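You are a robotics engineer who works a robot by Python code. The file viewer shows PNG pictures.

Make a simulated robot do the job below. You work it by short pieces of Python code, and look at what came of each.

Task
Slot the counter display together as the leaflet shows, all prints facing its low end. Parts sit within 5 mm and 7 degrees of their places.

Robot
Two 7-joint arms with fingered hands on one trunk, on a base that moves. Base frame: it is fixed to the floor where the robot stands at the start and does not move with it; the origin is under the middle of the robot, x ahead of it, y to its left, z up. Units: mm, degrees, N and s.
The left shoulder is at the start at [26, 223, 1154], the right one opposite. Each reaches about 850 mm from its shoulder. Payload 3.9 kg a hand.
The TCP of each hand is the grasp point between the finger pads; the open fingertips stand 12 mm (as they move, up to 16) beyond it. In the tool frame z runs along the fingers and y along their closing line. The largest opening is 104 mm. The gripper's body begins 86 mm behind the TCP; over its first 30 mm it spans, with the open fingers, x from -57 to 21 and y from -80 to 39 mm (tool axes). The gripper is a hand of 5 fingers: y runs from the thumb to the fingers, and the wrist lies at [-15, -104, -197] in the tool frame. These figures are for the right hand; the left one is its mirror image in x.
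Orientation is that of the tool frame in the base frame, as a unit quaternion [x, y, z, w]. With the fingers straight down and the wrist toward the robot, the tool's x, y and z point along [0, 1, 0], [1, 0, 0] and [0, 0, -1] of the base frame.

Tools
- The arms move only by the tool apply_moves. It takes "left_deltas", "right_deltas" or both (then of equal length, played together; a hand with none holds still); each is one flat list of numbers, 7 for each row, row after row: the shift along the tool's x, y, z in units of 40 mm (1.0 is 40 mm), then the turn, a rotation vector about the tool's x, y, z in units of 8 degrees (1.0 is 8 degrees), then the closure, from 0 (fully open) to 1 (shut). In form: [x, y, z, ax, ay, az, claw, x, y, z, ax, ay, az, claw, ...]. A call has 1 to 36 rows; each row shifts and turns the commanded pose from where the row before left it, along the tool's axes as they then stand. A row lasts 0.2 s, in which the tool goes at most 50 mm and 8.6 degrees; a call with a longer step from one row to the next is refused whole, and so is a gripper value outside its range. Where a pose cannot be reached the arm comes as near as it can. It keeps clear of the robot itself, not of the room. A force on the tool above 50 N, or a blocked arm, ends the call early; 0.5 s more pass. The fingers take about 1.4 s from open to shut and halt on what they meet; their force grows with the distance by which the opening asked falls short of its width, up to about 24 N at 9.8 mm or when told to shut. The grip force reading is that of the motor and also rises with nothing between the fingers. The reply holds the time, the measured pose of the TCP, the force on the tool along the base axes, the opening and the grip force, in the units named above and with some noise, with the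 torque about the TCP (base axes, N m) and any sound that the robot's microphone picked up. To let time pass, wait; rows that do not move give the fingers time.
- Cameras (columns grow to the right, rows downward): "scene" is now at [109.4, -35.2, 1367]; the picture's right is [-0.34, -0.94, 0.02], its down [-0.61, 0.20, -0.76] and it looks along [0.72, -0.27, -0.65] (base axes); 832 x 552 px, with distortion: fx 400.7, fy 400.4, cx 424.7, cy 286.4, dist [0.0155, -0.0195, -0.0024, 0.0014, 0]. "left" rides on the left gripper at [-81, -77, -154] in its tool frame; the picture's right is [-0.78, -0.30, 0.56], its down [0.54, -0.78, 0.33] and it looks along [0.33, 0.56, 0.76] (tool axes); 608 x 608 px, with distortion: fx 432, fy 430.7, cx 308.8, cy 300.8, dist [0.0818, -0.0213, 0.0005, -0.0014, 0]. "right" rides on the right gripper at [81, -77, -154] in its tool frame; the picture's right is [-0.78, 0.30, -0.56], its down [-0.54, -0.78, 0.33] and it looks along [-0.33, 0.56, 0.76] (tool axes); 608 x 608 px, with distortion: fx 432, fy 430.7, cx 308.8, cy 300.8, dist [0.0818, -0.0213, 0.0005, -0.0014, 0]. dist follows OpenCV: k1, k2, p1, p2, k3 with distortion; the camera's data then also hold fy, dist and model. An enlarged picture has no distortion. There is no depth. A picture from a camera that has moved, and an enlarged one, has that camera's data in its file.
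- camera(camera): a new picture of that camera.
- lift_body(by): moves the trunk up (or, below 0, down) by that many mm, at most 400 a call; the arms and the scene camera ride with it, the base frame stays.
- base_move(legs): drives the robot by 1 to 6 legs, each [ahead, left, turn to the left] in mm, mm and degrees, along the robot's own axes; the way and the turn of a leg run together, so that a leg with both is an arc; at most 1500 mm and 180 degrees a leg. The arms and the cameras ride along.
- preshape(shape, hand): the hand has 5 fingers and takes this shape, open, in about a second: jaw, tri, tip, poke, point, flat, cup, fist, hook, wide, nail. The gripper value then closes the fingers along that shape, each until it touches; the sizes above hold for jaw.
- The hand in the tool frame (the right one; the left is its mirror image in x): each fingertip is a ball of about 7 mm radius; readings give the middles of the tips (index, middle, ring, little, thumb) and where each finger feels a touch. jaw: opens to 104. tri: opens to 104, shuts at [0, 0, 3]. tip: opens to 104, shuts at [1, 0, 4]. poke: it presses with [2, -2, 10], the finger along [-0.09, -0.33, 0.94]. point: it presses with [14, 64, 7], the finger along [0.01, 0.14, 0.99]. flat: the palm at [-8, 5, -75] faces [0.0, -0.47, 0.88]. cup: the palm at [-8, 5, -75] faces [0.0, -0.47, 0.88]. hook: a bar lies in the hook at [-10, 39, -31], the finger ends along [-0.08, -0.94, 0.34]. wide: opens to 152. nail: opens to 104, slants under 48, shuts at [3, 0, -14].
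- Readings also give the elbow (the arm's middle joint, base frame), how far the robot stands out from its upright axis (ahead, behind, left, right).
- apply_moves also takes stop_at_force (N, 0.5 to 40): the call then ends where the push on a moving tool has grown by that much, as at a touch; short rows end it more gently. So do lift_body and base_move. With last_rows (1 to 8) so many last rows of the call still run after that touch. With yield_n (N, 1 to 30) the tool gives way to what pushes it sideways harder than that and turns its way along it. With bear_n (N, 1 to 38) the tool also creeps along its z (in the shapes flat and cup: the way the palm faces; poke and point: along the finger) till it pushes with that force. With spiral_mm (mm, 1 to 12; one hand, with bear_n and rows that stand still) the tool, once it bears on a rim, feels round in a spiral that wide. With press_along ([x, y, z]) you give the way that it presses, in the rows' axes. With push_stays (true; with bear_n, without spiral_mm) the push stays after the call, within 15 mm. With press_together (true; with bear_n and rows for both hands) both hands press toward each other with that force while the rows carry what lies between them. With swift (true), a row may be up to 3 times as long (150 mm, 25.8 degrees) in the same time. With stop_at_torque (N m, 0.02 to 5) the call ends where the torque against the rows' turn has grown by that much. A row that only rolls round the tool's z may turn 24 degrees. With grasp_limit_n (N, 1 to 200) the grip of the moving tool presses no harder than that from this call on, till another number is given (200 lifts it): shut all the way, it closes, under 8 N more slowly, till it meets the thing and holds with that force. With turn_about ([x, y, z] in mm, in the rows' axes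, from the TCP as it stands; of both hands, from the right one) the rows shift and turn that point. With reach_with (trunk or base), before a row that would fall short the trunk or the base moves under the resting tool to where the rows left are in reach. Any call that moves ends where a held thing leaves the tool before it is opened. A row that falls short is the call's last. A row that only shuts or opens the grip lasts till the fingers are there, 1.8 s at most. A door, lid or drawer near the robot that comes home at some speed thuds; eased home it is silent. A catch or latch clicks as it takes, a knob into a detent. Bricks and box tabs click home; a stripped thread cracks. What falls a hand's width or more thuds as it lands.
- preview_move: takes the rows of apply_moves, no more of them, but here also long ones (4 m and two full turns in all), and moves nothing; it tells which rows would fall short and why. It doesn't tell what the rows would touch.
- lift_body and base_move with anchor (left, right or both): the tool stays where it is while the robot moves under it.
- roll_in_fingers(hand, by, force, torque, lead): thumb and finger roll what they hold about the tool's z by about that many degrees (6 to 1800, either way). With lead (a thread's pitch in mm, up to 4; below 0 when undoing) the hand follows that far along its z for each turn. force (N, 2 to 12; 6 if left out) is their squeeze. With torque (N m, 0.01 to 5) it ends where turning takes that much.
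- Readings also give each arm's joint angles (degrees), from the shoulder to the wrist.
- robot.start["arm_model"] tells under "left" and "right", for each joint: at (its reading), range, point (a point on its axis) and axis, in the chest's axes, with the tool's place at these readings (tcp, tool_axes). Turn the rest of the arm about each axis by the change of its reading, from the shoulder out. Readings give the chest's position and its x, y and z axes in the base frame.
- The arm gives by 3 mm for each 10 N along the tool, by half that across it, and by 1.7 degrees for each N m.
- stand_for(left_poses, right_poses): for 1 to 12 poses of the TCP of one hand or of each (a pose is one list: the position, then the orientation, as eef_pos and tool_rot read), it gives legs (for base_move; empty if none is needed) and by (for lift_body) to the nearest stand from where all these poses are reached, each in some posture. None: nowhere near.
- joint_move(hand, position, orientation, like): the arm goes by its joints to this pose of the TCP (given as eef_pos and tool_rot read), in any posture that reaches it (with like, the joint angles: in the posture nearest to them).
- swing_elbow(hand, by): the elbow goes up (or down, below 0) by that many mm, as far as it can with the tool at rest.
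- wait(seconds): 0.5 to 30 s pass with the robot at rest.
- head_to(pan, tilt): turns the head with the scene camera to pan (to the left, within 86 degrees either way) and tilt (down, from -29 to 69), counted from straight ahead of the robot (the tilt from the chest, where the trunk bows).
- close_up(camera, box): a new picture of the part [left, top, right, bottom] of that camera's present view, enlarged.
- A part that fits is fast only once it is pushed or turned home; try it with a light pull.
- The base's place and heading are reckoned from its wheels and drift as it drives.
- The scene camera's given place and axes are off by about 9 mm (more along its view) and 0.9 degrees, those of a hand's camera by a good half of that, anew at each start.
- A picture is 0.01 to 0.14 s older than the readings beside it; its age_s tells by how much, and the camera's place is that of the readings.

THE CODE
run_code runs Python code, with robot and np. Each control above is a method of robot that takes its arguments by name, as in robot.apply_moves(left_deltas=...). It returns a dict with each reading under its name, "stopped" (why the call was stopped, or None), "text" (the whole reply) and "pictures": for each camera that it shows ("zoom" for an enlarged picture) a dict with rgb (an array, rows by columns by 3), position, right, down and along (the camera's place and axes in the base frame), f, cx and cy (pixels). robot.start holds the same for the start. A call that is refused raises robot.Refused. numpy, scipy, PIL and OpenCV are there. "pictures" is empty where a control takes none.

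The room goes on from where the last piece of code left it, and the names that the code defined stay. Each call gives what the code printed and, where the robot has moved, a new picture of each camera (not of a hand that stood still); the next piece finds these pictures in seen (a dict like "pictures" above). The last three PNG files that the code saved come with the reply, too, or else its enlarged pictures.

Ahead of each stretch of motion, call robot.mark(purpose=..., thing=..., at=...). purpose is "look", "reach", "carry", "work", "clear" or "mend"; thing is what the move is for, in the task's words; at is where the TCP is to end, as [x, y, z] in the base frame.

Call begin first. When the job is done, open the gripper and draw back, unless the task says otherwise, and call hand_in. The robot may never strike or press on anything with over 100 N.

Request:
begin()

```text
The code runs in /workdir/runs/start0.
clock: 0.0
left_eef_pos: [520.4, -1.8, 1154.0]
left_tool_rot: [0.706, 0.708, -0.001, 0.001]
left_wrist_force: [-0.1, -0.6, -0.5]
left_torque: [0.01, 0.0, 0.01]
left_opening: 103.6
left_grasp_force: 0.0
left_shape: jaw
left_fingertips: [[-6.1, 57.2, 3.4], [11.3, 58.3, 3.7], [27.8, 60.5, -0.2], [43.4, 57.6, -18.6], [0.2, -59.1, 1.8]]
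left_joint angles: [110.3, 15.1, -76.8, 87.2, 70.4, -96.5, 69.0]
left_elbow: [332.0, 286.7, 1251.9]
right_eef_pos: [329.9, -384.6, 1178.3]
right_tool_rot: [0.707, 0.707, 0.0, -0.002]
right_wrist_force: [0.1, 0.1, 0.5]
right_torque: [-0.01, 0.04, 0.0]
right_opening: 103.6
right_grasp_force: 0.0
right_shape: jaw
right_fingertips: [[6.1, 58.2, 3.0], [-10.8, 59.2, 4.7], [-27.8, 58.8, -0.4], [-43.4, 56.9, -19.5], [0.1, -58.5, 1.8]]
right_joint angles: [32.3, 100.5, 12.6, 121.0, 101.3, -88.7, 32.7]
right_elbow: [10.0, -546.0, 1220.8]
trunk travel left (down, up): [-271.0, 121.0]
robot x, y, heading: [3.7, -1.4, 0.2]
stands out: [597.0, 384.0, 356.0, 619.0]
chest position: [-14.5, -1.6, 1156.7]
chest axes: [[0.9985, 0.0001, -0.0546], [0.0, 1.0, 0.0018], [0.0546, -0.0018, 0.9985]]
head pan, tilt: [-19.7, 37.2]
at 0 s; pictures: scene, right, left
```

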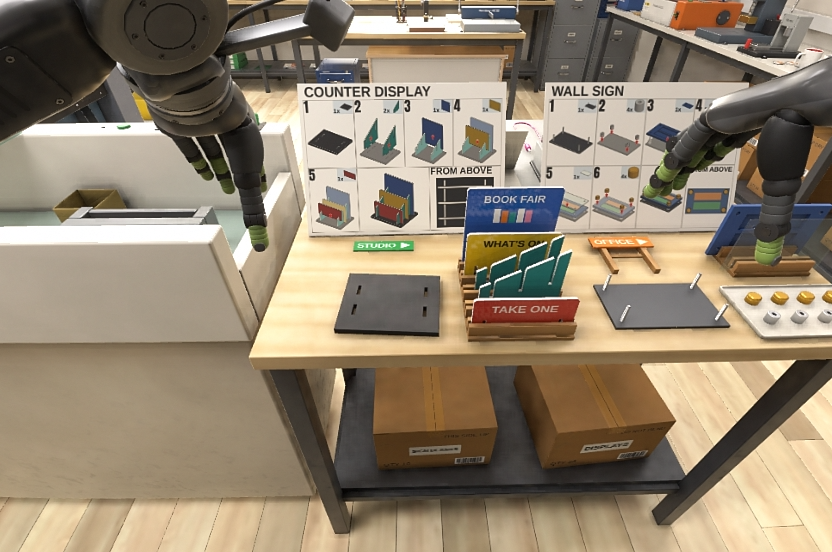

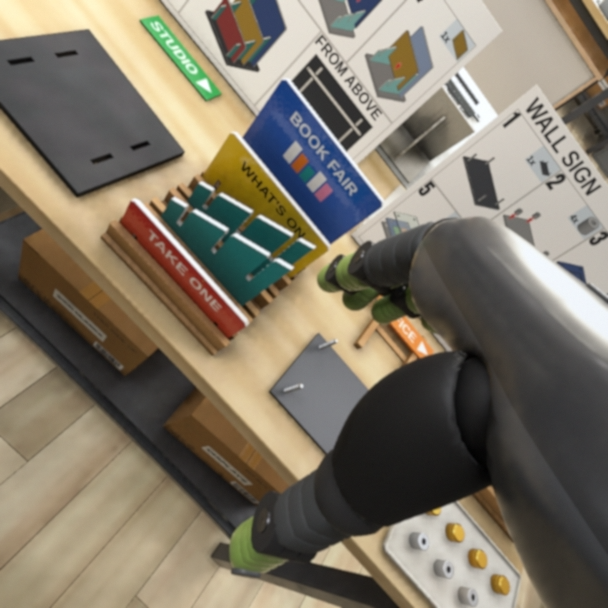

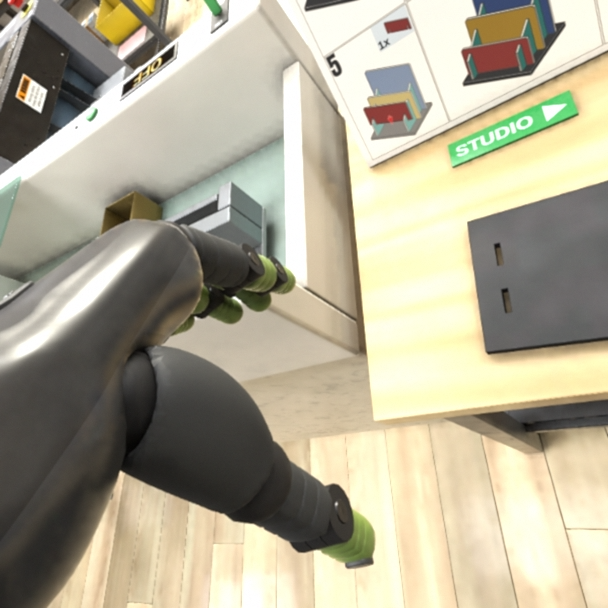

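```python
from PIL import Image
import cv2, json
print(robot.start.keys())
print(robot.start['arm_model'])
for k,p in robot.start['pictures'].items():
    print(k,{a:b for a,b in p.items() if a!='rgb'})
Z={}
def zoom(cam,box,name=None):
    r=robot.close_up(camera=cam,box=box)
    p=r['pictures']['zoom']
    if name:
        Image.fromarray(p['rgb']).save(name+'.png'); Z[name]=p
    return p
p=zoom('scene',[290,75,520,240],'leaflet')
print({a:b for a,b in p.items() if a!='rgb'},p['rgb'].shape)
zoom('scene',[440,175,600,350],'rack')
zoom('scene',[320,255,460,350],'base');
```

```text
dict_keys(['stopped', 'text', 'clock', 'left_eef_pos', 'left_tool_rot', 'left_wrist_force', 'left_torque', 'left_opening', 'left_grasp_force', 'left_shape', 'left_fingertips', 'left_joint angles', 'left_elbow', 'right_eef_pos', 'right_tool_rot', 'right_wrist_force', 'right_torque', 'right_opening', 'right_grasp_force', 'right_shape', 'right_fingertips', 'right_joint angles', 'right_elbow', 'trunk travel left (down, up)', 'robot x, y, heading', 'stands out', 'chest position', 'chest axes', 'head pan, tilt', 'pictures', 'arm_model'])
{'left': {'at': [110.28, 15.06, -76.79, 87.24, 70.43, -96.49, 68.96], 'range': [[-66.0, 170.0], [-23.0, 147.0], [-147.0, 147.0], [2.0, 144.0], [-164.0, 164.0], [-115.0, 115.0], [-172.0, 172.0]], 'point': [[39.4, 155.6, 0.3], [39.4, 225.2, 0.2], [128.4, 250.7, 33.1], [339.2, 291.6, 115.9], [376.6, 208.1, 153.2], [418.0, 17.7, 219.0], [453.4, 17.6, 176.9]], 'axis': [[-0.0001, -1.0, 0.0018], [-0.3472, 0.0017, 0.9378], [-0.9056, -0.2603, -0.3348], [0.3936, -0.2223, -0.892], [-0.2012, 0.926, -0.3196], [-0.7133, -0.3621, -0.6], [-0.6443, 0.0018, 0.7648]], 'slides': [False, False, False, False, False, False, False], 'tcp': [533.0, 2.2, 27.7], 'tool_axes': [[-0.0013, 1.0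, -0.0035], [0.9985, 0.0015, 0.0542], [0.0542, -0.0034, -0.9985]]}, 'right': {'at': [32.28, 100.47, 12.64, 121.01, 101.28, -88.67, 32.69], 'range': [[-66.0, 170.0], [-23.0, 147.0], [-147.0, 147.0], [2.0, 144.0], [-164.0, 164.0], [-115.0, 115.0], [-172.0, 172.0]], 'point': [[39.3, -151.4, 0.9], [39.3, -220.9, 1.0], [29.8, -317.6, 16.3], [21.7, -542.2, 65.9], [91.0, -506.2, 126.4], [226.4, -394.8, 233.9], [261.8, -394.9, 191.9]], 'axis': [[-0.0001, -1.0, 0.0018], [-0.8452, -0.0009, -0.5345], [-0.0972, -0.9831, 0.1553], [-0.6978, 0.1786, 0.6937], [0.6583, 0.5416, 0.5228], [0.4134, -0.8405, 0.3502], [0.6441, -0.0019, -0.7649]], 'slides': [False, False, False, False, False, False, False], 'tcp': [341.4, -380.3, 42.6], 'tool_axes': [[-0.0003, 1.0, -0.0027], [0.9985, 0.0004, 0.0541], [0.0541, -0.0027, -0.9985]]}}
scene {'position': array([ 109.4,  -35.2, 1367. ]), 'right': array([-0.3359, -0.9418,  0.0166]), 'down': array([-0.6119,  0.2047, -0.764 ]), 'along': array([ 0.7161, -0.2668, -0.645 ]), 'f': 400.7, 'cx': 424.7, 'cy': 286.4, 'fy': 400.4, 'dist': array([ 0.0155, -0.0195, -0.0024,  0.0014,  0.    ]), 'model': 'radial', 'age_s': 0.038}
right {'position': array([ 254.8, -304. , 1332.1]), 'right': array([ 0.298 , -0.7767,  0.555 ]), 'down': array([-0.7762, -0.5355, -0.3328]), 'along': array([ 0.5555, -0.3316, -0.7625]), 'f': 432.0, 'cx': 308.8, 'cy': 300.8, 'fy': 430.7, 'dist': array([ 0.0818, -0.0213,  0.0005, -0.0014,  0.    ]), 'model': 'radial', 'age_s': 0.046}
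left {'position': array([ 444. ,  -82.7, 1308.7]), 'right': array([-0.2957, -0.7764, -0.5566]), 'down': array([-0.777 ,  0.5344, -0.3327]), 'along': array([ 0.5557,  0.3341, -0.7612]), 'f': 432.0, 'cx': 308.8, 'cy': 300.8, 'fy': 430.7, 'dist': array([ 0.0818, -0.0213,  0.0005, -0.0014,  0.    ]), 'model': 'radial', 'age_s': 0.029}
{'position': array([ 109.4,  -35.2, 1367. ]), 'right': array([-0.3359, -0.9418,  0.0166]), 'down': array([-0.6119,  0.2047, -0.764 ]), 'along': array([ 0.7161, -0.2668, -0.645 ]), 'f': 1345.7, 'cx': 482.2, 'cy': 705.8, 'age_s': 0.038} (550, 832, 3)
at 0 s; pictures: leaflet.png, rack.png, base.png
```

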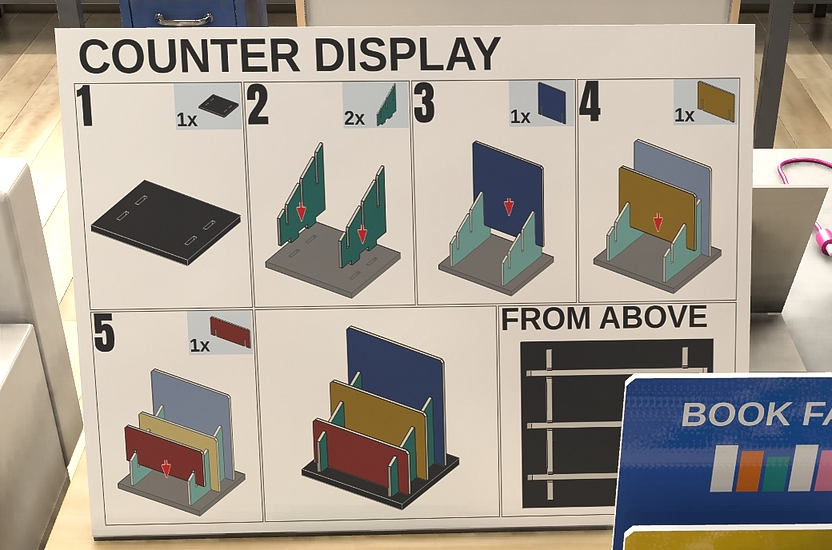

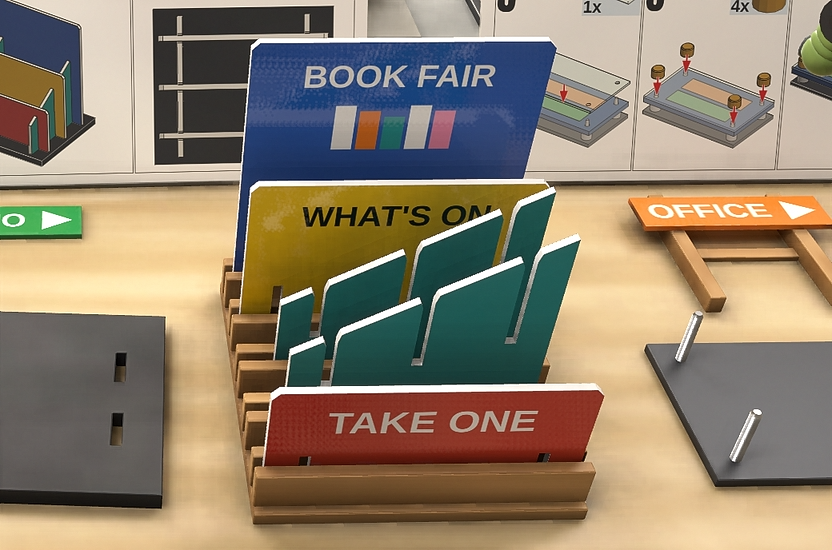

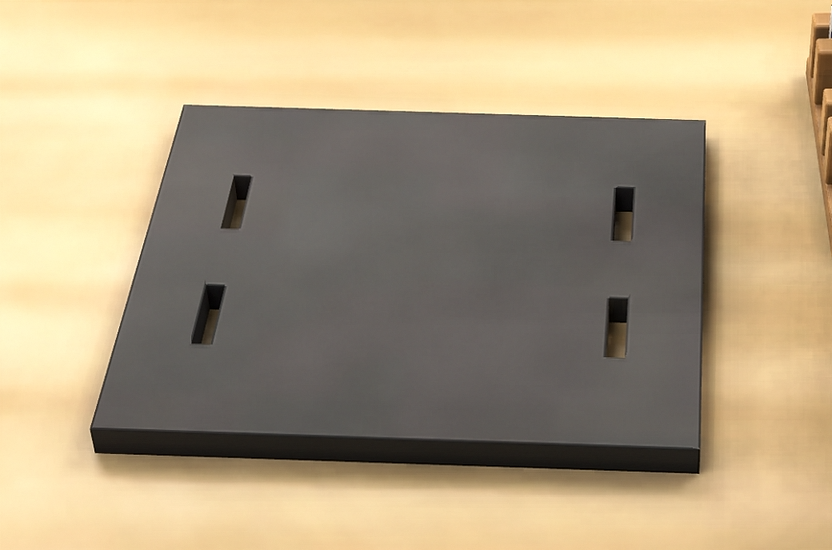

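```python
zoom('scene',[300,95,405,170],'l12')
zoom('scene',[400,95,510,170],'l34')
zoom('scene',[360,160,500,235],'l6');
```

```text
at 0 s; pictures: l12.png, l34.png, l6.png
```

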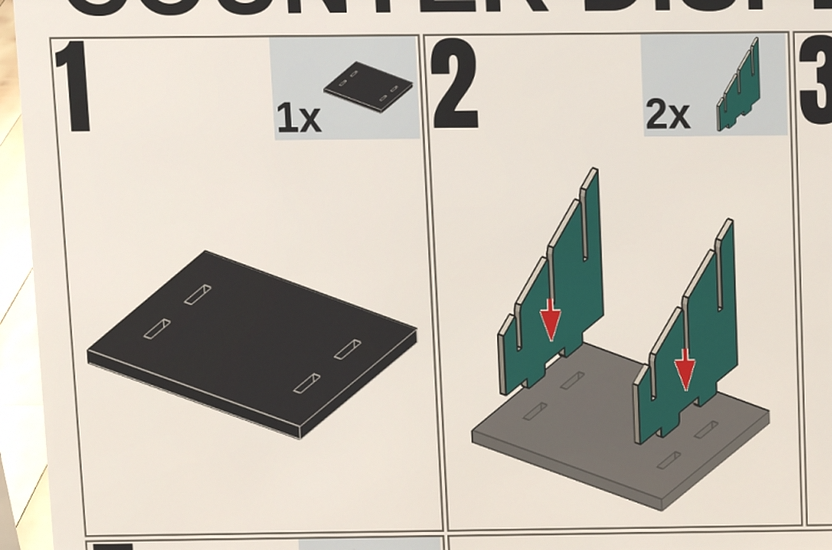

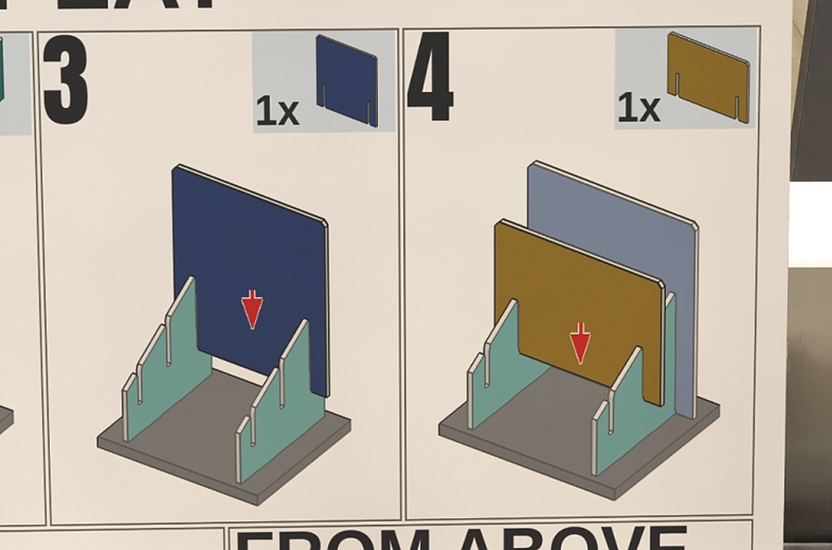

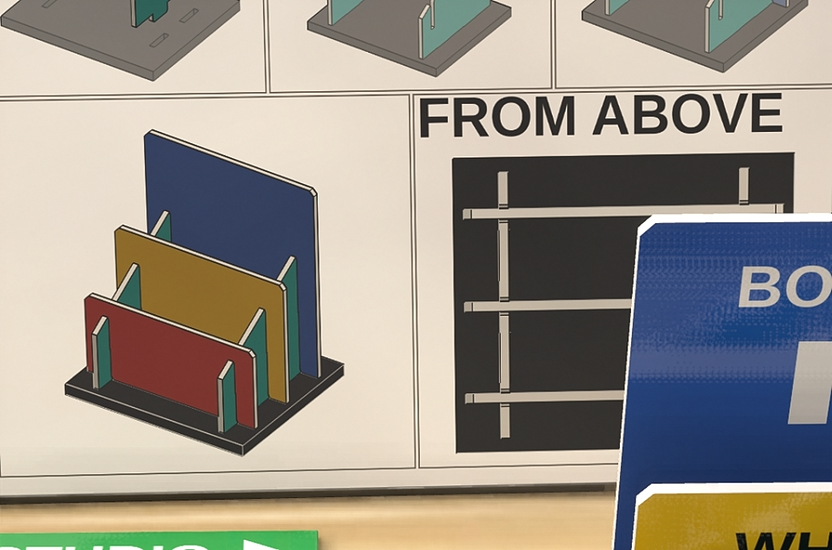

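```python
zoom('right',[90,70,400,370],'r_rack')
zoom('right',[0,10,200,210],'r_base')
zoom('left',[440,170,608,370],'l_base');
```

```text
at 0 s; pictures: r_rack.png, r_base.png, l_base.png
```

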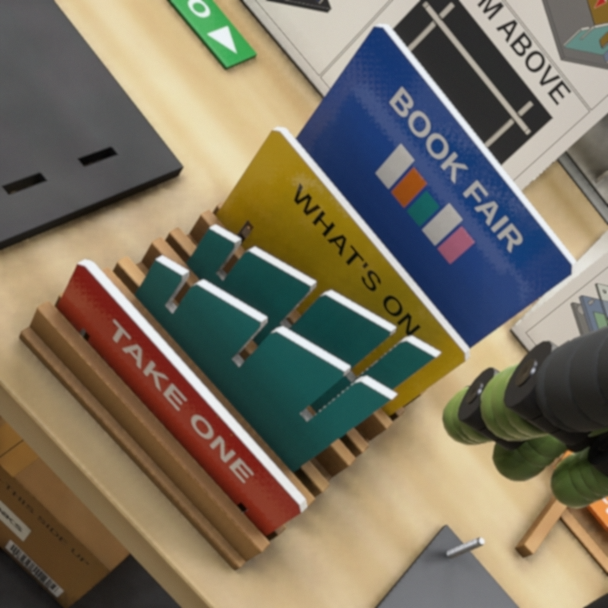

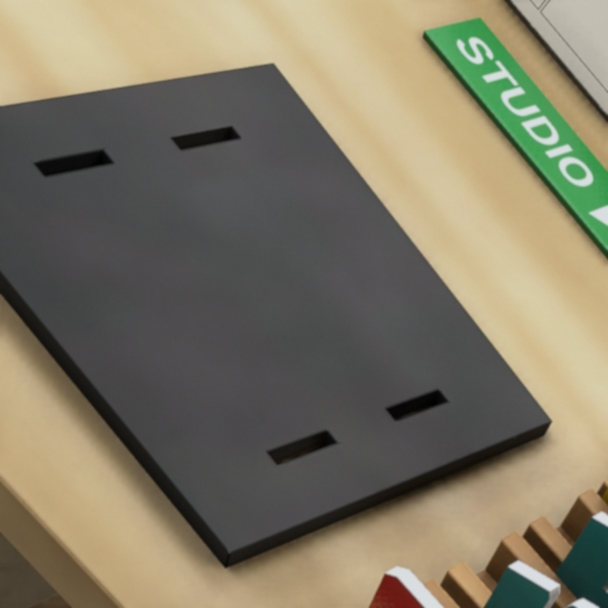

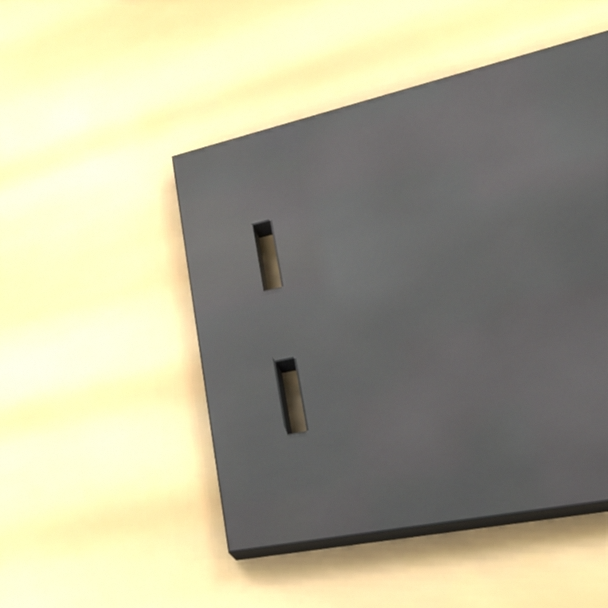

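```python
from scipy.spatial.transform import Rotation as Rot
from scipy.optimize import least_squares
np.set_printoptions(precision=2,suppress=True,linewidth=160)
def camR(p): 
    M=np.array([p['right'],p['down'],p['along']]).T
    U,_,Vt=np.linalg.svd(M); return U@Vt
def ray(p,uv):
    u,v=uv
    if 'dist' in p and p['dist'] is not None:
        K=np.array([[p['f'],0,p['cx']],[0,p.get('fy',p['f']),p['cy']],[0,0,1.]])
        xy=cv2.undistortPoints(np.array([[[u,v]]],float),K,np.array(p['dist'],float))[0,0]
    else: xy=np.array([(u-p['cx'])/p['f'],(v-p['cy'])/p.get('fy',p['f'])])
    d=camR(p)@np.array([xy[0],xy[1],1.]); return np.array(p['position'],float),d/np.linalg.norm(d)
def proj(p,X):
    X=np.atleast_2d(X); c=(X-p['position'])@camR(p)
    x=c[:,0]/c[:,2]; y=c[:,1]/c[:,2]
    if 'dist' in p and p['dist'] is not None:
        k1,k2,p1,p2,k3=p['dist']; r2=x*x+y*y; q=1+k1*r2+k2*r2**2+k3*r2**3
        x,y=x*q+2*p1*x*y+p2*(r2+2*x*x),y*q+p1*(r2+2*y*y)+2*p2*x*y
    return np.c_[x*p['f']+p['cx'],y*p.get('fy',p['f'])+p['cy']]
def tri(obs):
    A=np.zeros((3,3));b=np.zeros(3);rs=[]
    for p,uv in obs:
        o,d=ray(p,uv);M=np.eye(3)-np.outer(d,d);A+=M;b+=M@o;rs.append((o,M))
    X=np.linalg.solve(A,b);return X,[round(float(np.linalg.norm(M@(X-o))),1) for o,M in rs]
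def onz(p,uv,z):
    o,d=ray(p,uv);return o+d*(z-o[2])/d[2]
OB={
'BL':{'base':(184,105),'r_base':(274,64),'l_base':(173,156)},
'BR':{'base':(706,121),'r_base':(551,421)},
'FR':{'base':(700,448),'r_base':(229,555)},
'FL':{'base':(91,428),'l_base':(229,551)},
'sLB':{'base':(236.7,202),'r_base':(206.3,138.3),'l_base':(267.5,255.5)},
'sLF':{'base':(208.7,314),'r_base':(74.3,163.5),'l_base':(290.7,396)},
'sRB':{'base':(623.2,213.7),'r_base':(417.5,405)},
'sRF':{'base':(616.7,327.5),'r_base':(302.2,447.2)},
'blueTL':{'rack':(260,39),'r_rack':(384,25)},
'blueTR':{'rack':(550,38),'r_rack':(572,265)},
'yelTL':{'rack':(256,182),'r_rack':(282,128)},
'yelTR':{'rack':(547,181),'r_rack':(468,350)},
'redTL':{'rack':(278,388),'r_rack':(88,262)},
'redTR':{'rack':(598,385),'r_rack':(305,503)},
'g1top':{'rack':(579,237),'r_rack':(394,396)},
'g2top':{'rack':(555,189),'r_rack':(439,353)},
'rackFL':{'rack':(253,524),'r_rack':(20,338)},
'rackFR':{'rack':(585,518),'r_rack':(236,569)},
}
for k,o in OB.items():
    print(k,*tri([(Z[n],uv) for n,uv in o.items()]))
```

```text
BL [ 717.54 -107.04  892.99] [2.5, 2.0, 4.1]
BR [ 649.45 -266.28  899.18] [0.8, 0.8]
FR [ 518.39 -213.37  895.76] [0.9, 0.9]
FL [583.85 -52.47 891.83] [3.2, 3.2]
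sLB [ 665.04 -112.48  892.46] [2.8, 1.9, 4.2]
sLF [619.17 -93.57 891.48] [3.0, 1.7, 4.1]
sRB [ 617.52 -226.3   896.92] [0.9, 0.9]
sRF [ 571.43 -207.59  896.  ] [1.2, 1.2]
blueTL [ 652.38 -313.38 1068.14] [0.8, 0.8]
blueTR [ 599.06 -453.33 1072.4 ] [1.2, 1.2]
yelTL [ 617.99 -301.44 1004.53] [0.3, 0.3]
yelTR [ 563.34 -442.82 1011.47] [1.0, 1.0]
redTL [ 504.8  -264.82  965.47] [0.5, 0.5]
redTR [ 455.41 -409.58  968.56] [1.1, 1.1]
g1top [ 494.73 -408.89 1028.76] [0.9, 0.9]
g2top [ 531.86 -420.83 1030.21] [0.9, 0.9]
rackFL [ 493.78 -253.74  885.58] [1.3, 1.3]
rackFR [ 438.98 -412.61  891.78] [2.2, 2.2]
at 0 s; pictures: none, as the robot has not moved
```

```python
zoom('scene',[455,222,594,314],'s_green')
zoom('scene',[450,265,589,357],'s_red')
zoom('right',[150,165,320,335],'r_green');
```

```text
at 0 s; pictures: s_green.png, s_red.png, r_green.png
```

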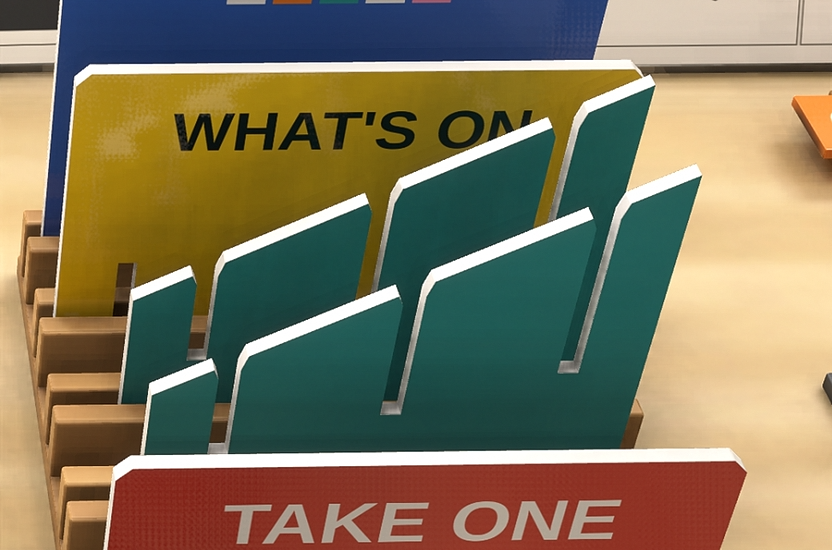

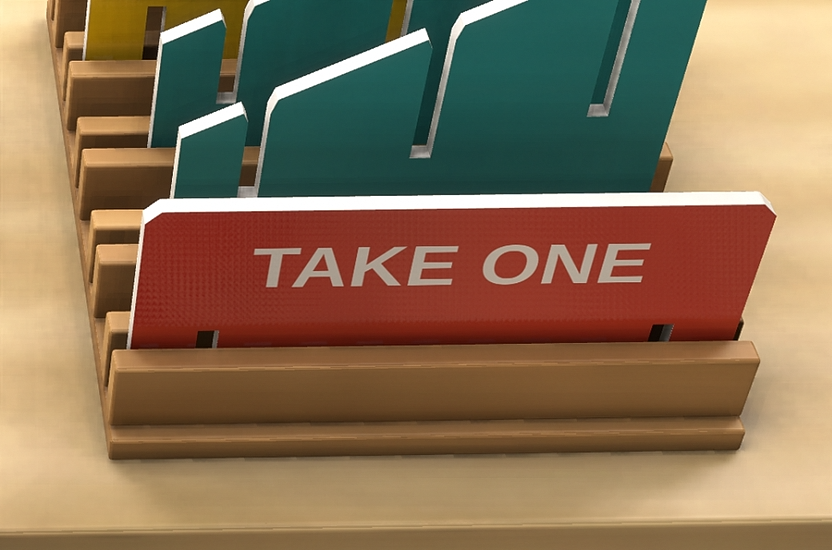

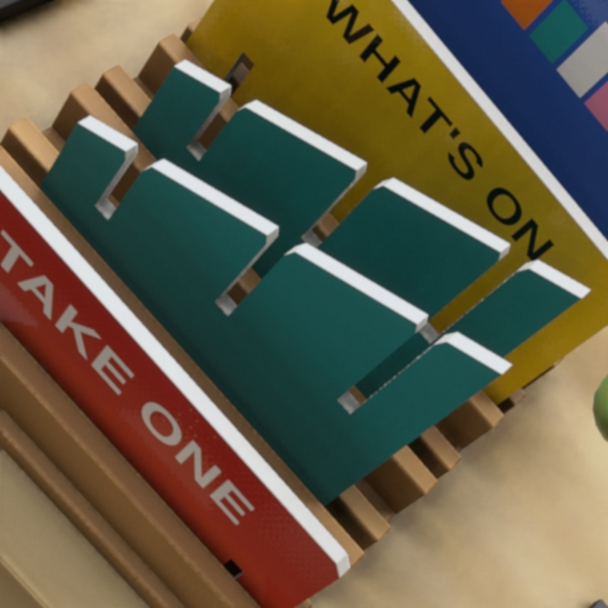

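```python
zoom('scene',[620,60,832,280],'s_rhand')
zoom('scene',[110,60,330,270],'s_lhand')
zoom('scene',[455,175,594,267],'s_blue');
```

```text
at 0 s; pictures: s_rhand.png, s_lhand.png, s_blue.png
```

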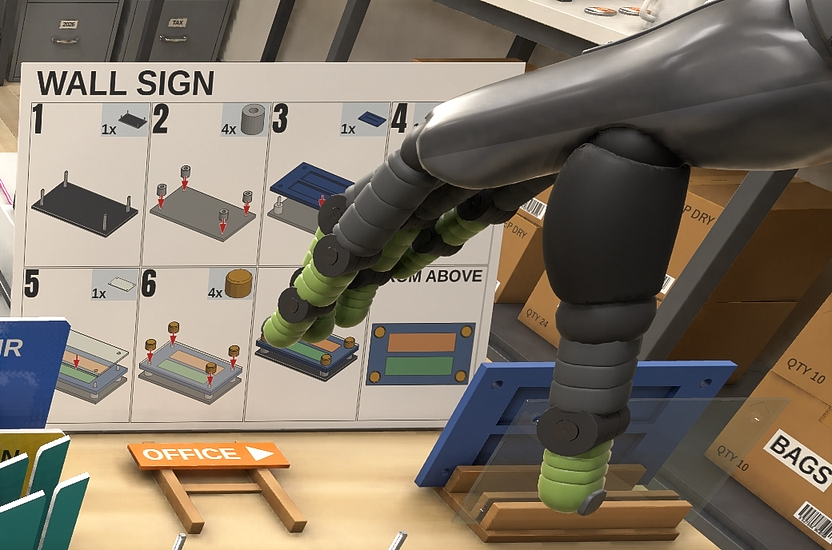

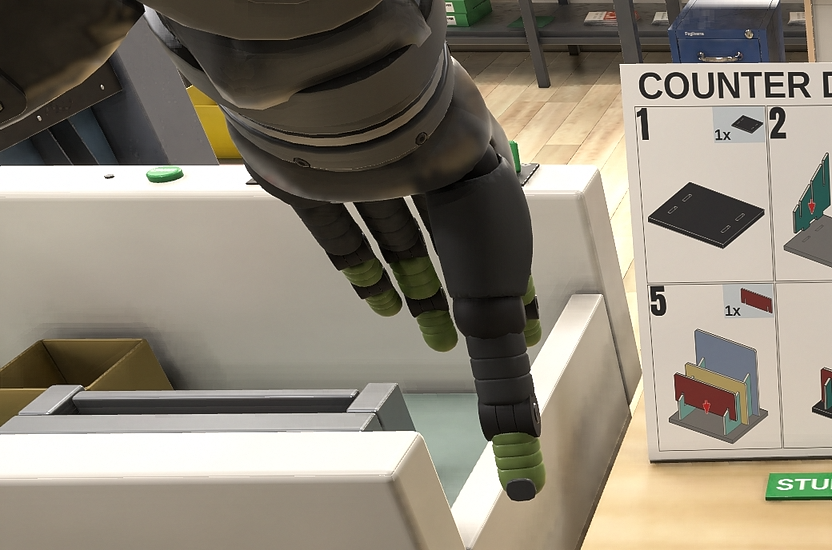

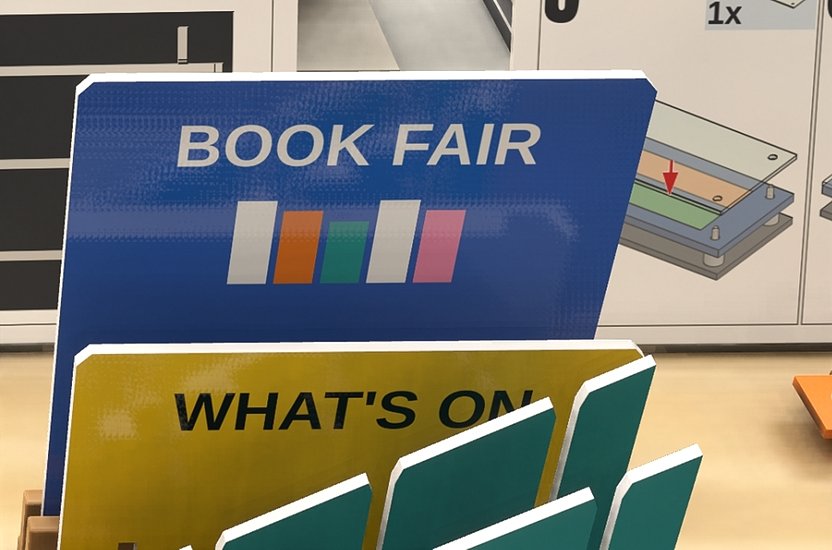

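```python
S0=robot.start
def pose(r,h): return np.array(r[h+'_eef_pos'],float),Rot.from_quat(r[h+'_tool_rot']).as_matrix()
def tipsW(r,h):
    t,R=pose(r,h); return np.array(r[h+'_fingertips'])@R.T+t
def draw_tips(p,pts,img=None,rad=7):
    img=p['rgb'].copy() if img is None else img
    for X in pts:
        uv=proj(p,X)[0]; d=(X-p['position'])@camR(p)[:,2]
        if d>0 and abs(uv).max()<5000:
            cv2.circle(img,(int(round(uv[0])),int(round(uv[1]))),int(p['f']*rad/d),(255,0,0),1,cv2.LINE_AA)
            cv2.circle(img,(int(round(uv[0])),int(round(uv[1]))),1,(255,0,0),-1)
    return img
a=draw_tips(Z['s_rhand'],tipsW(S0,'right'));b=draw_tips(Z['s_lhand'],tipsW(S0,'left'))
Image.fromarray(np.vstack([a,b])).save('o1.png')
a=draw_tips(S0['pictures']['right'],tipsW(S0,'right'));b=draw_tips(S0['pictures']['left'],tipsW(S0,'left'))
Image.fromarray(np.hstack([a,b])).save('o2.png')
for n,h in(('s_rhand','right'),('s_lhand','left')): print(proj(Z[n],tipsW(S0,h)))
for h in ('right','left'): print(proj(S0['pictures'][h],tipsW(S0,h)))
```

```text
[[266.96 338.09]
 [295.45 335.06]
 [332.29 318.88]
 [383.91 273.25]
 [536.73 488.25]]
[[534.01 332.58]
 [492.85 337.73]
 [450.41 332.76]
 [397.75 300.63]
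 [531.7  469.81]]
[[329.53 278.41]
 [352.66 296.04]
 [382.67 310.73]
 [430.85 318.19]
 [254.84 534.71]]
[[289.69 278.88]
 [264.19 295.9 ]
 [235.46 307.  ]
 [189.09 316.29]
 [362.94 532.23]]
at 0 s; pictures: o1.png, o2.png
```

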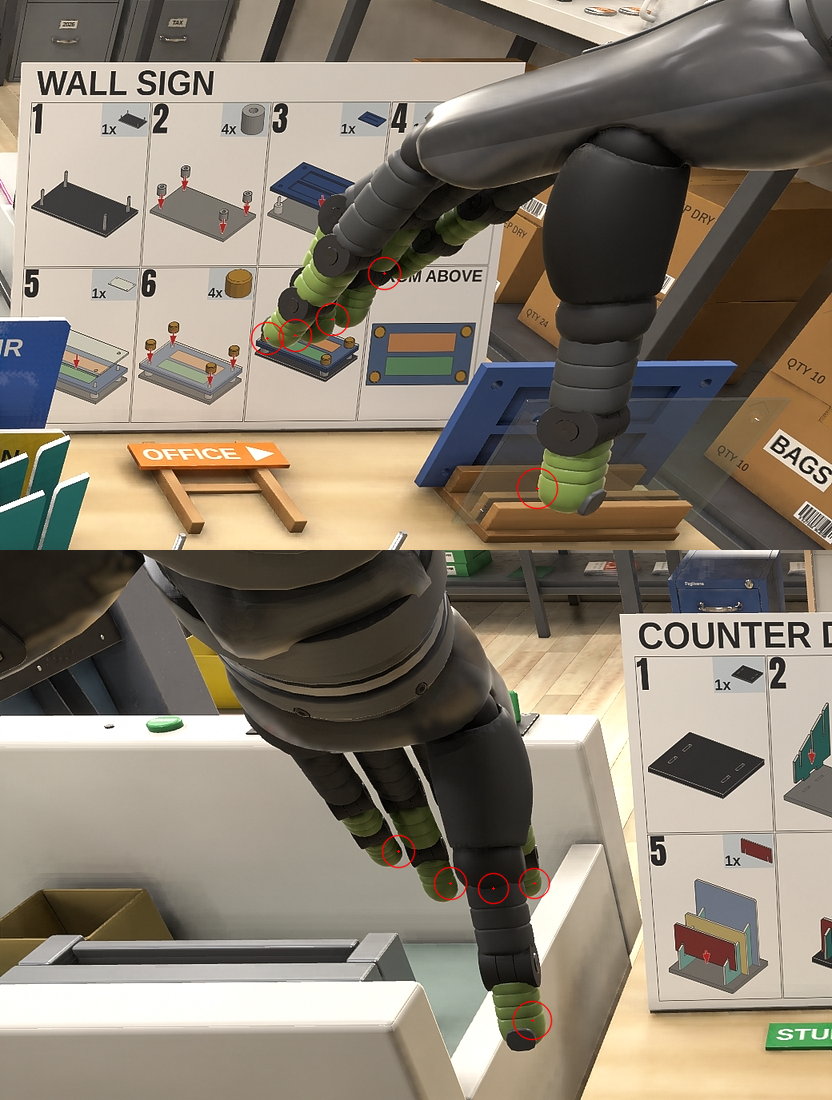

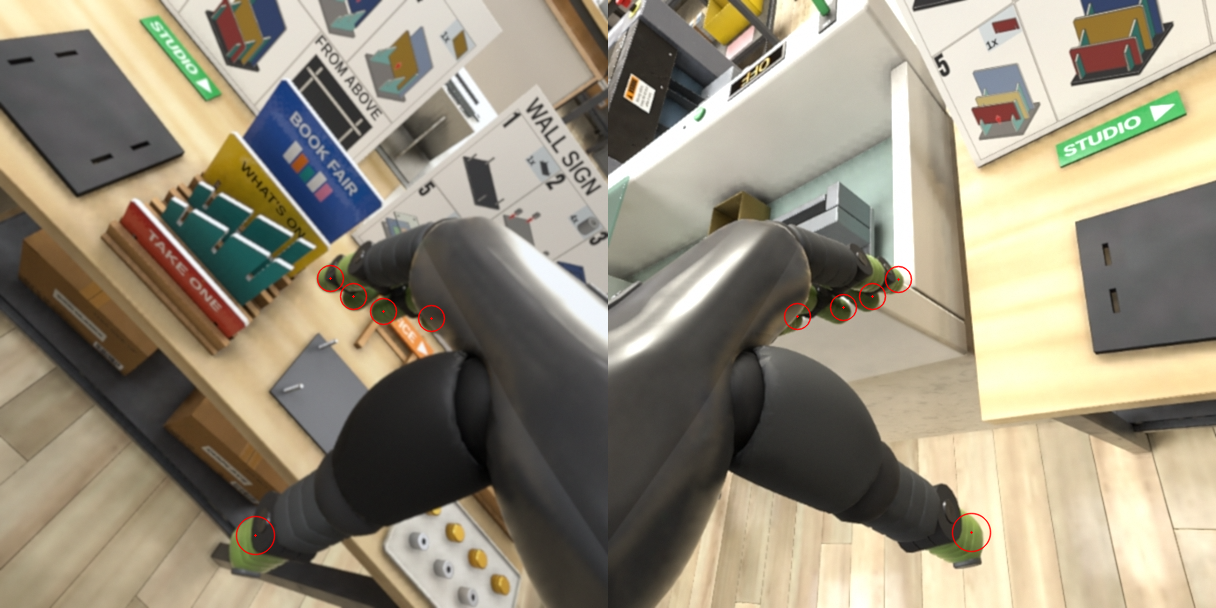

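```python
CAMOF={}
for n in Z: CAMOF[n]='right' if n.startswith('r_') else 'left' if n.startswith('l_') else 'scene'
for h in ('scene','right','left'):
    Z['full0_'+h]=S0['pictures'][h]; CAMOF['full0_'+h]=h
def Rz(a): a=np.radians(a); return np.array([[np.cos(a),-np.sin(a),0],[np.sin(a),np.cos(a),0],[0,0,1]])
def rv(v): return Rot.from_rotvec(np.radians(v)).as_matrix()
def corr(p,d):
    R=camR(p); R2=R@rv(d[3:]); q=dict(p); q['position']=np.array(p['position'])+R@d[:3]
    q['right'],q['down'],q['along']=R2.T; return q
class Params:
    def __init__(s): s.v={}; s.pr={}
    def add(s,n,val,sig=None,mean=None):
        s.v[n]=np.atleast_1d(np.array(val,float))
        if sig is not None: s.pr[n]=(s.v[n].copy() if mean is None else np.atleast_1d(np.array(mean,float)),np.array(sig,float))
    def solve(s,fun,free=None,loss='soft_l1',nfev=40):
        free=list(s.v) if free is None else free
        sl={};i=0
        for n in free: sl[n]=slice(i,i+len(s.v[n])); i+=len(s.v[n])
        def un(x):
            v=dict(s.v); v.update({n:x[sl[n]] for n in free}); return v
        def f(x):
            v=un(x); r=fun(v)
            r=np.sign(r)*np.sqrt(8*(np.sqrt(1+r*r/4)-1))
            return np.concatenate([r]+[(v[n]-s.pr[n][0])/s.pr[n][1] for n in free if n in s.pr])
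        o=least_squares(f,np.concatenate([s.v[n] for n in free]),max_nfev=nfev,x_scale='jac')
        s.v=un(o.x); C=np.linalg.pinv(o.jac.T@o.jac); s.sd={n:np.sqrt(np.diag(C))[sl[n]] for n in free}; s.cost=o.cost
        return o
P=Params()
P.add('c_scene',np.zeros(6),[4,4,7,.55,.55,.55]);P.add('c_right',np.zeros(6),[2.3,2.3,4,.3,.3,.3]);P.add('c_left',np.zeros(6),[2.3,2.3,4,.3,.3,.3])
# object frames: x away from robot, y to the left, z up
P.add('base',[617,-160,895,-22.5]); P.add('bdim',[143,173,10,61.5,25,-25,25,25,7],[20,20,3,10,5,5,5,5,3])
P.add('g1',[515,-350,1000,-20.5,0,0],[50,50,50,10,2,.3]);P.add('g2',[552,-362,1000,-20.5,0,0],[50,50,50,10,2,.3])
P.add('th',[5],[2])
# green profile points (y,z), slot 2 centre is y=0
GP={'tl':(62,-30),'s1r':(40,-20),'s2l':(5,-4),'s2r':(-5,2),'s3l':(-40,18),'s3r':(-50,24),'tr':(-66,30),'b1l':(48,-50),'b1r':(42,-50),'b2l':(3,-38),'b2r':(-3,-38),'b3l':(-42,-25),'b3r':(-48,-25)}
for k,v in GP.items(): P.add('gp_'+k,v,[.01,.01] if k=='b2l' else [15,15])
for k,v in (('blue',[625,-383,1070]),('yel',[590,-372,1008]),('red',[480,-337,967])): P.add(k,v+[-20.5,0,0],[50,50,50,10,2,.3])
P.add('pdim',[78,4],[10,3])
def frame(q):
    R=Rz(q[3])
    if len(q)>4: R=R@rv([0,q[4],0])@rv([q[5],0,0])
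    return q[:3],R
def W(q,loc):
    t,R=frame(q); return np.array(loc,float)@R.T+t
def bpt(v,name):
    D,Wd,T,sy,xb,xf,lb,lf,ws=v['bdim']
    if name[0]!='s':
        loc=[D/2 if name[0]=='B' else -D/2, Wd/2 if name[1]=='L' else -Wd/2, -T if name.endswith('b') else 0]
    else:
        y=sy if name[1]=='L' else -sy; x,l=(xb,lb) if name[2]=='B' else (xf,lf)
        loc=[x+(l/2 if name[3]=='B' else -l/2), y+(ws/2 if name[4]=='L' else -ws/2),0]
    return W(v['base'],loc)
def gpt(v,g,k,face): return W(v[g],[face*v['th'][0]/2,*v['gp_'+k]])
def ppt(v,g,k,face):
    w,c=v['pdim']; loc={'TL':(w-c,0),'TR':(-w+c,0),'L':(w,-c),'R':(-w,-c)}[k]
    return W(v[g],[face*v['th'][0]/2,*loc])
PO=[] # (picture, function, uv, sigma)
def ob(pic,fn,uv,s=1.5): PO.append((pic,fn,np.array(uv,float),s))
def obb(pic,d,s=1.5):
    for k,uv in d.items(): ob(pic,(lambda v,k=k:bpt(v,k)),uv,s)
obb('base',{'BL':(184,105),'BR':(706,121),'FR':(700,448),'FL':(91,428),'FLb':(94,452),'FRb':(699,473),
 'sLBBL':(234,175),'sLBBR':(252,176),'sLBFR':(240,229),'sLBFL':(221,228),'sLFBL':(205,284),'sLFBR':(226,285),'sLFFR':(213,344),'sLFFL':(191,343),
 'sRBBL':(615,187),'sRBBR':(635,187),'sRBFR':(632,241),'sRBFL':(611,240),'sRFBL':(608,297),'sRFBR':(629,298),'sRFFR':(626,358),'sRFFL':(604,357)})
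obb('r_base',{'BL':(274,64),'BR':(551,421),'FR':(229,555),'sLBFL':(171,138),'sLBBL':(233,126),'sLBBR':(241,138),'sLBFR':(180,151),'sLFFL':(34,164),'sLFBL':(105,150),'sLFBR':(114,163),'sLFFR':(44,177),
 'sRBFL':(386,407),'sRBBL':(440,390),'sRBBR':(449,402),'sRBFR':(395,421),'sRFFL':(266,451),'sRFBL':(329,431),'sRFBR':(338,443),'sRFFR':(276,464)})
obb('l_base',{'BL':(173,156),'FL':(229,551),'sLBBL':(252,223),'sLBBR':(271,220),'sLBFR':(283,288),'sLBFL':(264,291),'sLFBL':(273,360),'sLFBR':(295,358),'sLFFR':(308,432),'sLFFL':(287,434)})
def obg(pic,g,face,d,s=1.5):
    for k,uv in d.items(): ob(pic,(lambda v,k=k:gpt(v,g,k,face)),uv,s)
obg('s_green','g1',-1,{'tl':(150,395),'s1r':(245,357),'s2l':(398,295),'s2r':(436,281),'s3l':(591,218),'s3r':(634,203),'tr':(702,176),'b2l':(380,415),'b2r':(401,414),'b3l':(557,374),'b3r':(579,373),'b1l':(207,454),'b1r':(228,453)})
obg('s_green','g1',1,{'tl':(149,383),'s1r':(245,345),'s2l':(395,285),'s2r':(432,269),'s3l':(588,208),'s3r':(629,191),'tr':(696,164)})
obg('r_green','g1',-1,{'tl':(79,123),'s1r':(152,168),'s2r':(295,252),'s3r':(445,341),'tr':(502,375),'b2l':(216,304),'b2r':(227,316),'b3l':(338,401),'b3r':(350,414),'b1l':(96,208),'b1r':(107,219)})
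obg('r_green','g1',1,{'tl':(90,115),'s1r':(163,159),'s2r':(305,243),'s3r':(455,332),'tr':(512,366)})
obg('s_green','g2',-1,{'tl':(133,301),'s1r':(226,264),'s2r':(403,188),'s3r':(588,112),'tr':(655,85)})
obg('s_green','g2',1,{'tl':(132,289),'s1r':(225,252),'s2r':(400,178),'s3r':(584,101),'tr':(650,75)})
obg('r_green','g2',-1,{'tl':(175,67),'s1r':(246,108),'s2r':(383,186),'s3r':(526,268),'tr':(581,299)})
obg('r_green','g2',1,{'tl':(184,60),'s1r':(255,100),'s2r':(392,178),'s3r':(535,261),'tr':(590,291)})
def obp(pic,g,face,d,s=1.5):
    for k,uv in d.items(): ob(pic,(lambda v,k=k:ppt(v,g,k,face)),uv,s)
obp('s_blue','blue',-1,{'TL':(92,82),'L':(78,97),'TR':(645,78),'R':(658,92)})
obp('s_blue','yel',-1,{'TL':(92,354),'L':(77,366),'TR':(635,349)})
obp('s_red','red',-1,{'TL':(161,212),'L':(144,225),'TR':(765,204),'R':(776,216)})
obp('r_rack','blue',-1,{'TL':(381,29),'TR':(570,267)},3)
obp('r_rack','yel',-1,{'TL':(280,131),'TR':(465,353)},3)
obp('r_rack','red',-1,{'TL':(84,265),'TR':(302,506)},3)
tr_,tl_=tipsW(S0,'right'),tipsW(S0,'left')
ob('s_rhand',lambda v:tr_[0],(281,331),4);ob('s_rhand',lambda v:tr_[4],(570,486),6);ob('s_rhand',lambda v:tr_[2],(351,311),4)
ob('s_lhand',lambda v:tl_[4],(520,477),4);ob('s_lhand',lambda v:tl_[2],(438,335),4);ob('s_lhand',lambda v:tl_[3],(386,302),4)
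ob('full0_right',lambda v:tr_[0],(333,277),4);ob('full0_right',lambda v:tr_[4],(252,547),7)
ob('full0_left',lambda v:tl_[0],(280,279),4);ob('full0_left',lambda v:tl_[4],(354,543),7)
def cam(v,n):
    q=corr(Z[n],v['c_'+CAMOF[n]])
    return q
def respts(v):
    cs={}; r=[]
    for pic,fn,uv,s in PO:
        if pic not in cs: cs[pic]=cam(v,pic)
        r.append((proj(cs[pic],fn(v))[0]-uv)/s)
    return np.concatenate(r)
import time;t=time.time();o=P.solve(respts);print(time.time()-t,o.cost,len(o.fun))
for k in P.v: print(k,P.v[k],P.sd[k])
r=respts(P.v).reshape(-1,2)
for (pic,fn,uv,s),e in zip(PO,r):
    if np.abs(e).max()>1.5: print(pic,uv,e*s)
```

```text
12.685909271240234 42.07177360748213 354
c_scene [ 1.58 -4.18 10.16 -0.38 -0.32  0.48] [1.83 1.55 1.1  0.2  0.18 0.11]
c_right [-0.48 -1.22  2.85 -0.12 -0.14  0.05] [1.29 1.07 1.57 0.16 0.19 0.13]
c_left [ 2.25 -1.76 -2.16  0.18  0.21 -0.38] [1.43 1.49 2.2  0.23 0.21 0.21]
base [ 619.65 -160.55  893.08  -21.98] [2.61 0.97 2.94 0.16]
bdim [143.38 169.06   9.82  59.71  25.19 -24.77  24.99  25.03   5.83] [1.01 1.02 0.52 0.35 0.29 0.3  0.33 0.3  0.16]
g1 [ 521.59 -349.73  979.84  -18.36   -0.55    0.09] [1.97 1.53 2.54 0.46 0.63 0.25]
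g2 [ 559.3  -362.19  980.07  -18.44   -0.69   -0.11] [2.23 1.64 2.65 1.   1.67 0.25]
th [4.64] [0.18]
gp_tl [ 65.49 -29.83] [0.5  0.77]
gp_s1r [ 41.3  -16.92] [0.43 0.71]
gp_s2l [5.22 3.13] [0.47 0.76]
gp_s2r [-3.55  7.96] [0.4  0.72]
gp_s3l [-39.39  27.44] [0.58 0.86]
gp_s3r [-48.2   32.26] [0.54 0.85]
gp_tr [-63.93  40.62] [0.62 0.92]
gp_b1l [ 47.87 -51.9 ] [0.5  0.73]
gp_b1r [ 42.74 -51.36] [0.49 0.7 ]
gp_b2l [  3. -38.] [0.01 0.01]
gp_b2r [ -2.19 -37.67] [0.43 0.63]
gp_b3l [-41.67 -23.88] [0.51 0.7 ]
gp_b3r [-47.14 -23.53] [0.53 0.72]
blue [ 634.89 -386.11 1060.76  -18.05    0.31   -0.03] [3.08 2.05 2.3  0.61 1.98 0.26]
yel [ 598.53 -374.68  998.23  -18.06   -0.03    0.07] [2.92 2.   2.64 0.54 1.98 0.28]
red [ 484.16 -336.57  960.34  -18.13    0.21   -0.  ] [2.09 1.67 2.59 0.38 1.94 0.27]
pdim [79.89  4.  ] [0.51 0.2 ]
s_green [245. 357.] [ 3.34 -0.53]
s_green [634. 203.] [-2.64 -0.15]
s_green [629. 191.] [-2.8   0.73]
at 0 s; pictures: none, as the robot has not moved
```

```python
def Rtool(head,tilt_y=0,tilt_x=0):
    R0=np.array([[0,1,0],[1,0,0],[0,0,-1.]]).T
    return Rz(head)@R0@rv([0,tilt_y,0])@rv([tilt_x,0,0])
def quat(R): return Rot.from_matrix(R).as_quat()
def mkrows(t0,R0,way):
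    # way: list of (t,R,claw) absolute poses, one per row
    rows=[]
    for t,R,c in way:
        rows+=list(R0.T@(np.array(t)-t0)/40)+list(np.degrees(Rot.from_matrix(R0.T@R).as_rotvec())/8)+[float(c)]
        t0,R0=np.array(t,float),R
    return [float(x) for x in rows]
t0,R0=pose(S0,'right')
v=P.v
g=W(v['g1'],[0,-22,6]); 
sL=W(v['base'],[22,60,85]); sR=W(v['base'],[22,-60,85])
for ty in (0,-20,20):
    Rg=Rtool(-18.3,ty); Rp=Rtool(68,ty)
    print(ty,'tool z',Rg[:,2])
    way=[(g+[0,0,90],Rg,0),(g,Rg,0),(g+[0,0,110],Rg,0),(sL+[0,0,100],Rp,0),(sL,Rp,0),(sR+[0,0,100],Rp,0),(sR,Rp,0)]
    print(robot.preview_move(right_deltas=mkrows(t0,R0,way))['text'])
Rg=Rtool(-18.1);Rp=Rtool(-22)
b=W(v['blue'],[0,0,-12]); pb=W(v['base'],[45,0,158])
way=[(b+[0,0,60],Rg,0),(b,Rg,0),(b+[0,0,140],Rg,0),(pb+[0,0,140],Rp,0),(pb,Rp,0)]
print(robot.preview_move(right_deltas=mkrows(t0,R0,way))['text'])
```

```text
0 tool z [ 0.  0. -1.]
right hand would fall short: row 4, 5, 6, 7 (row 4: joint 1, 2 at its end (1 is at the shoulder); short by 69.0 mm and 20.0 degrees; another posture of the arm reaches the last pose; with reach_with the robot looks for a place from which the rows are in reach)
right fingertips at the last pose, as now bent (base frame): [[634.0, -168.0, 976.0], [650.0, -173.0, 975.0], [666.0, -179.0, 979.0], [679.0, -187.0, 998.0], [596.0, -278.0, 977.0]]
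-20 tool z [-0.11 -0.32 -0.94]
right hand would fall short: row 4, 5, 6 (row 4: joint 1, 2 at its end (1 is at the shoulder); short by 44.0 mm and 13.0 degrees; another posture of the arm reaches the last pose; with reach_with the robot looks for a place from which the rows are in reach)
right fingertips at the last pose, as now bent (base frame): [[635.0, -168.0, 974.0], [651.0, -173.0, 979.0], [664.0, -179.0, 988.0], [670.0, -183.0, 1011.0], [596.0, -279.0, 977.0]]
20 tool z [ 0.11  0.32 -0.94]
right hand would fall short: row 4, 5, 6, 7 (row 4: joint 1, 2 at its end (1 is at the shoulder); short by 92.0 mm and 27.0 degrees; the last pose is in reach with the trunk moved by -50.0 mm; with reach_with the robot looks for a place from which the rows are in reach)
right fingertips at the last pose, as now bent (base frame): [[633.0, -167.0, 978.0], [648.0, -172.0, 971.0], [664.0, -179.0, 969.0], [682.0, -188.0, 982.0], [595.0, -278.0, 977.0]]
right hand would fall short: row 4, 5 (row 4: joint 2 at its end (1 is at the shoulder); short by 126.0 mm and 3.0 degrees; another posture of the arm reaches the last pose; with reach_with the robot looks for a place from which the rows are in reach)
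right fingertips at the last pose, as now bent (base frame): [[717.0, -193.0, 1049.0], [712.0, -209.0, 1048.0], [706.0, -224.0, 1052.0], [698.0, -238.0, 1071.0], [607.0, -154.0, 1049.0]]
at 0 s; pictures: scene
```

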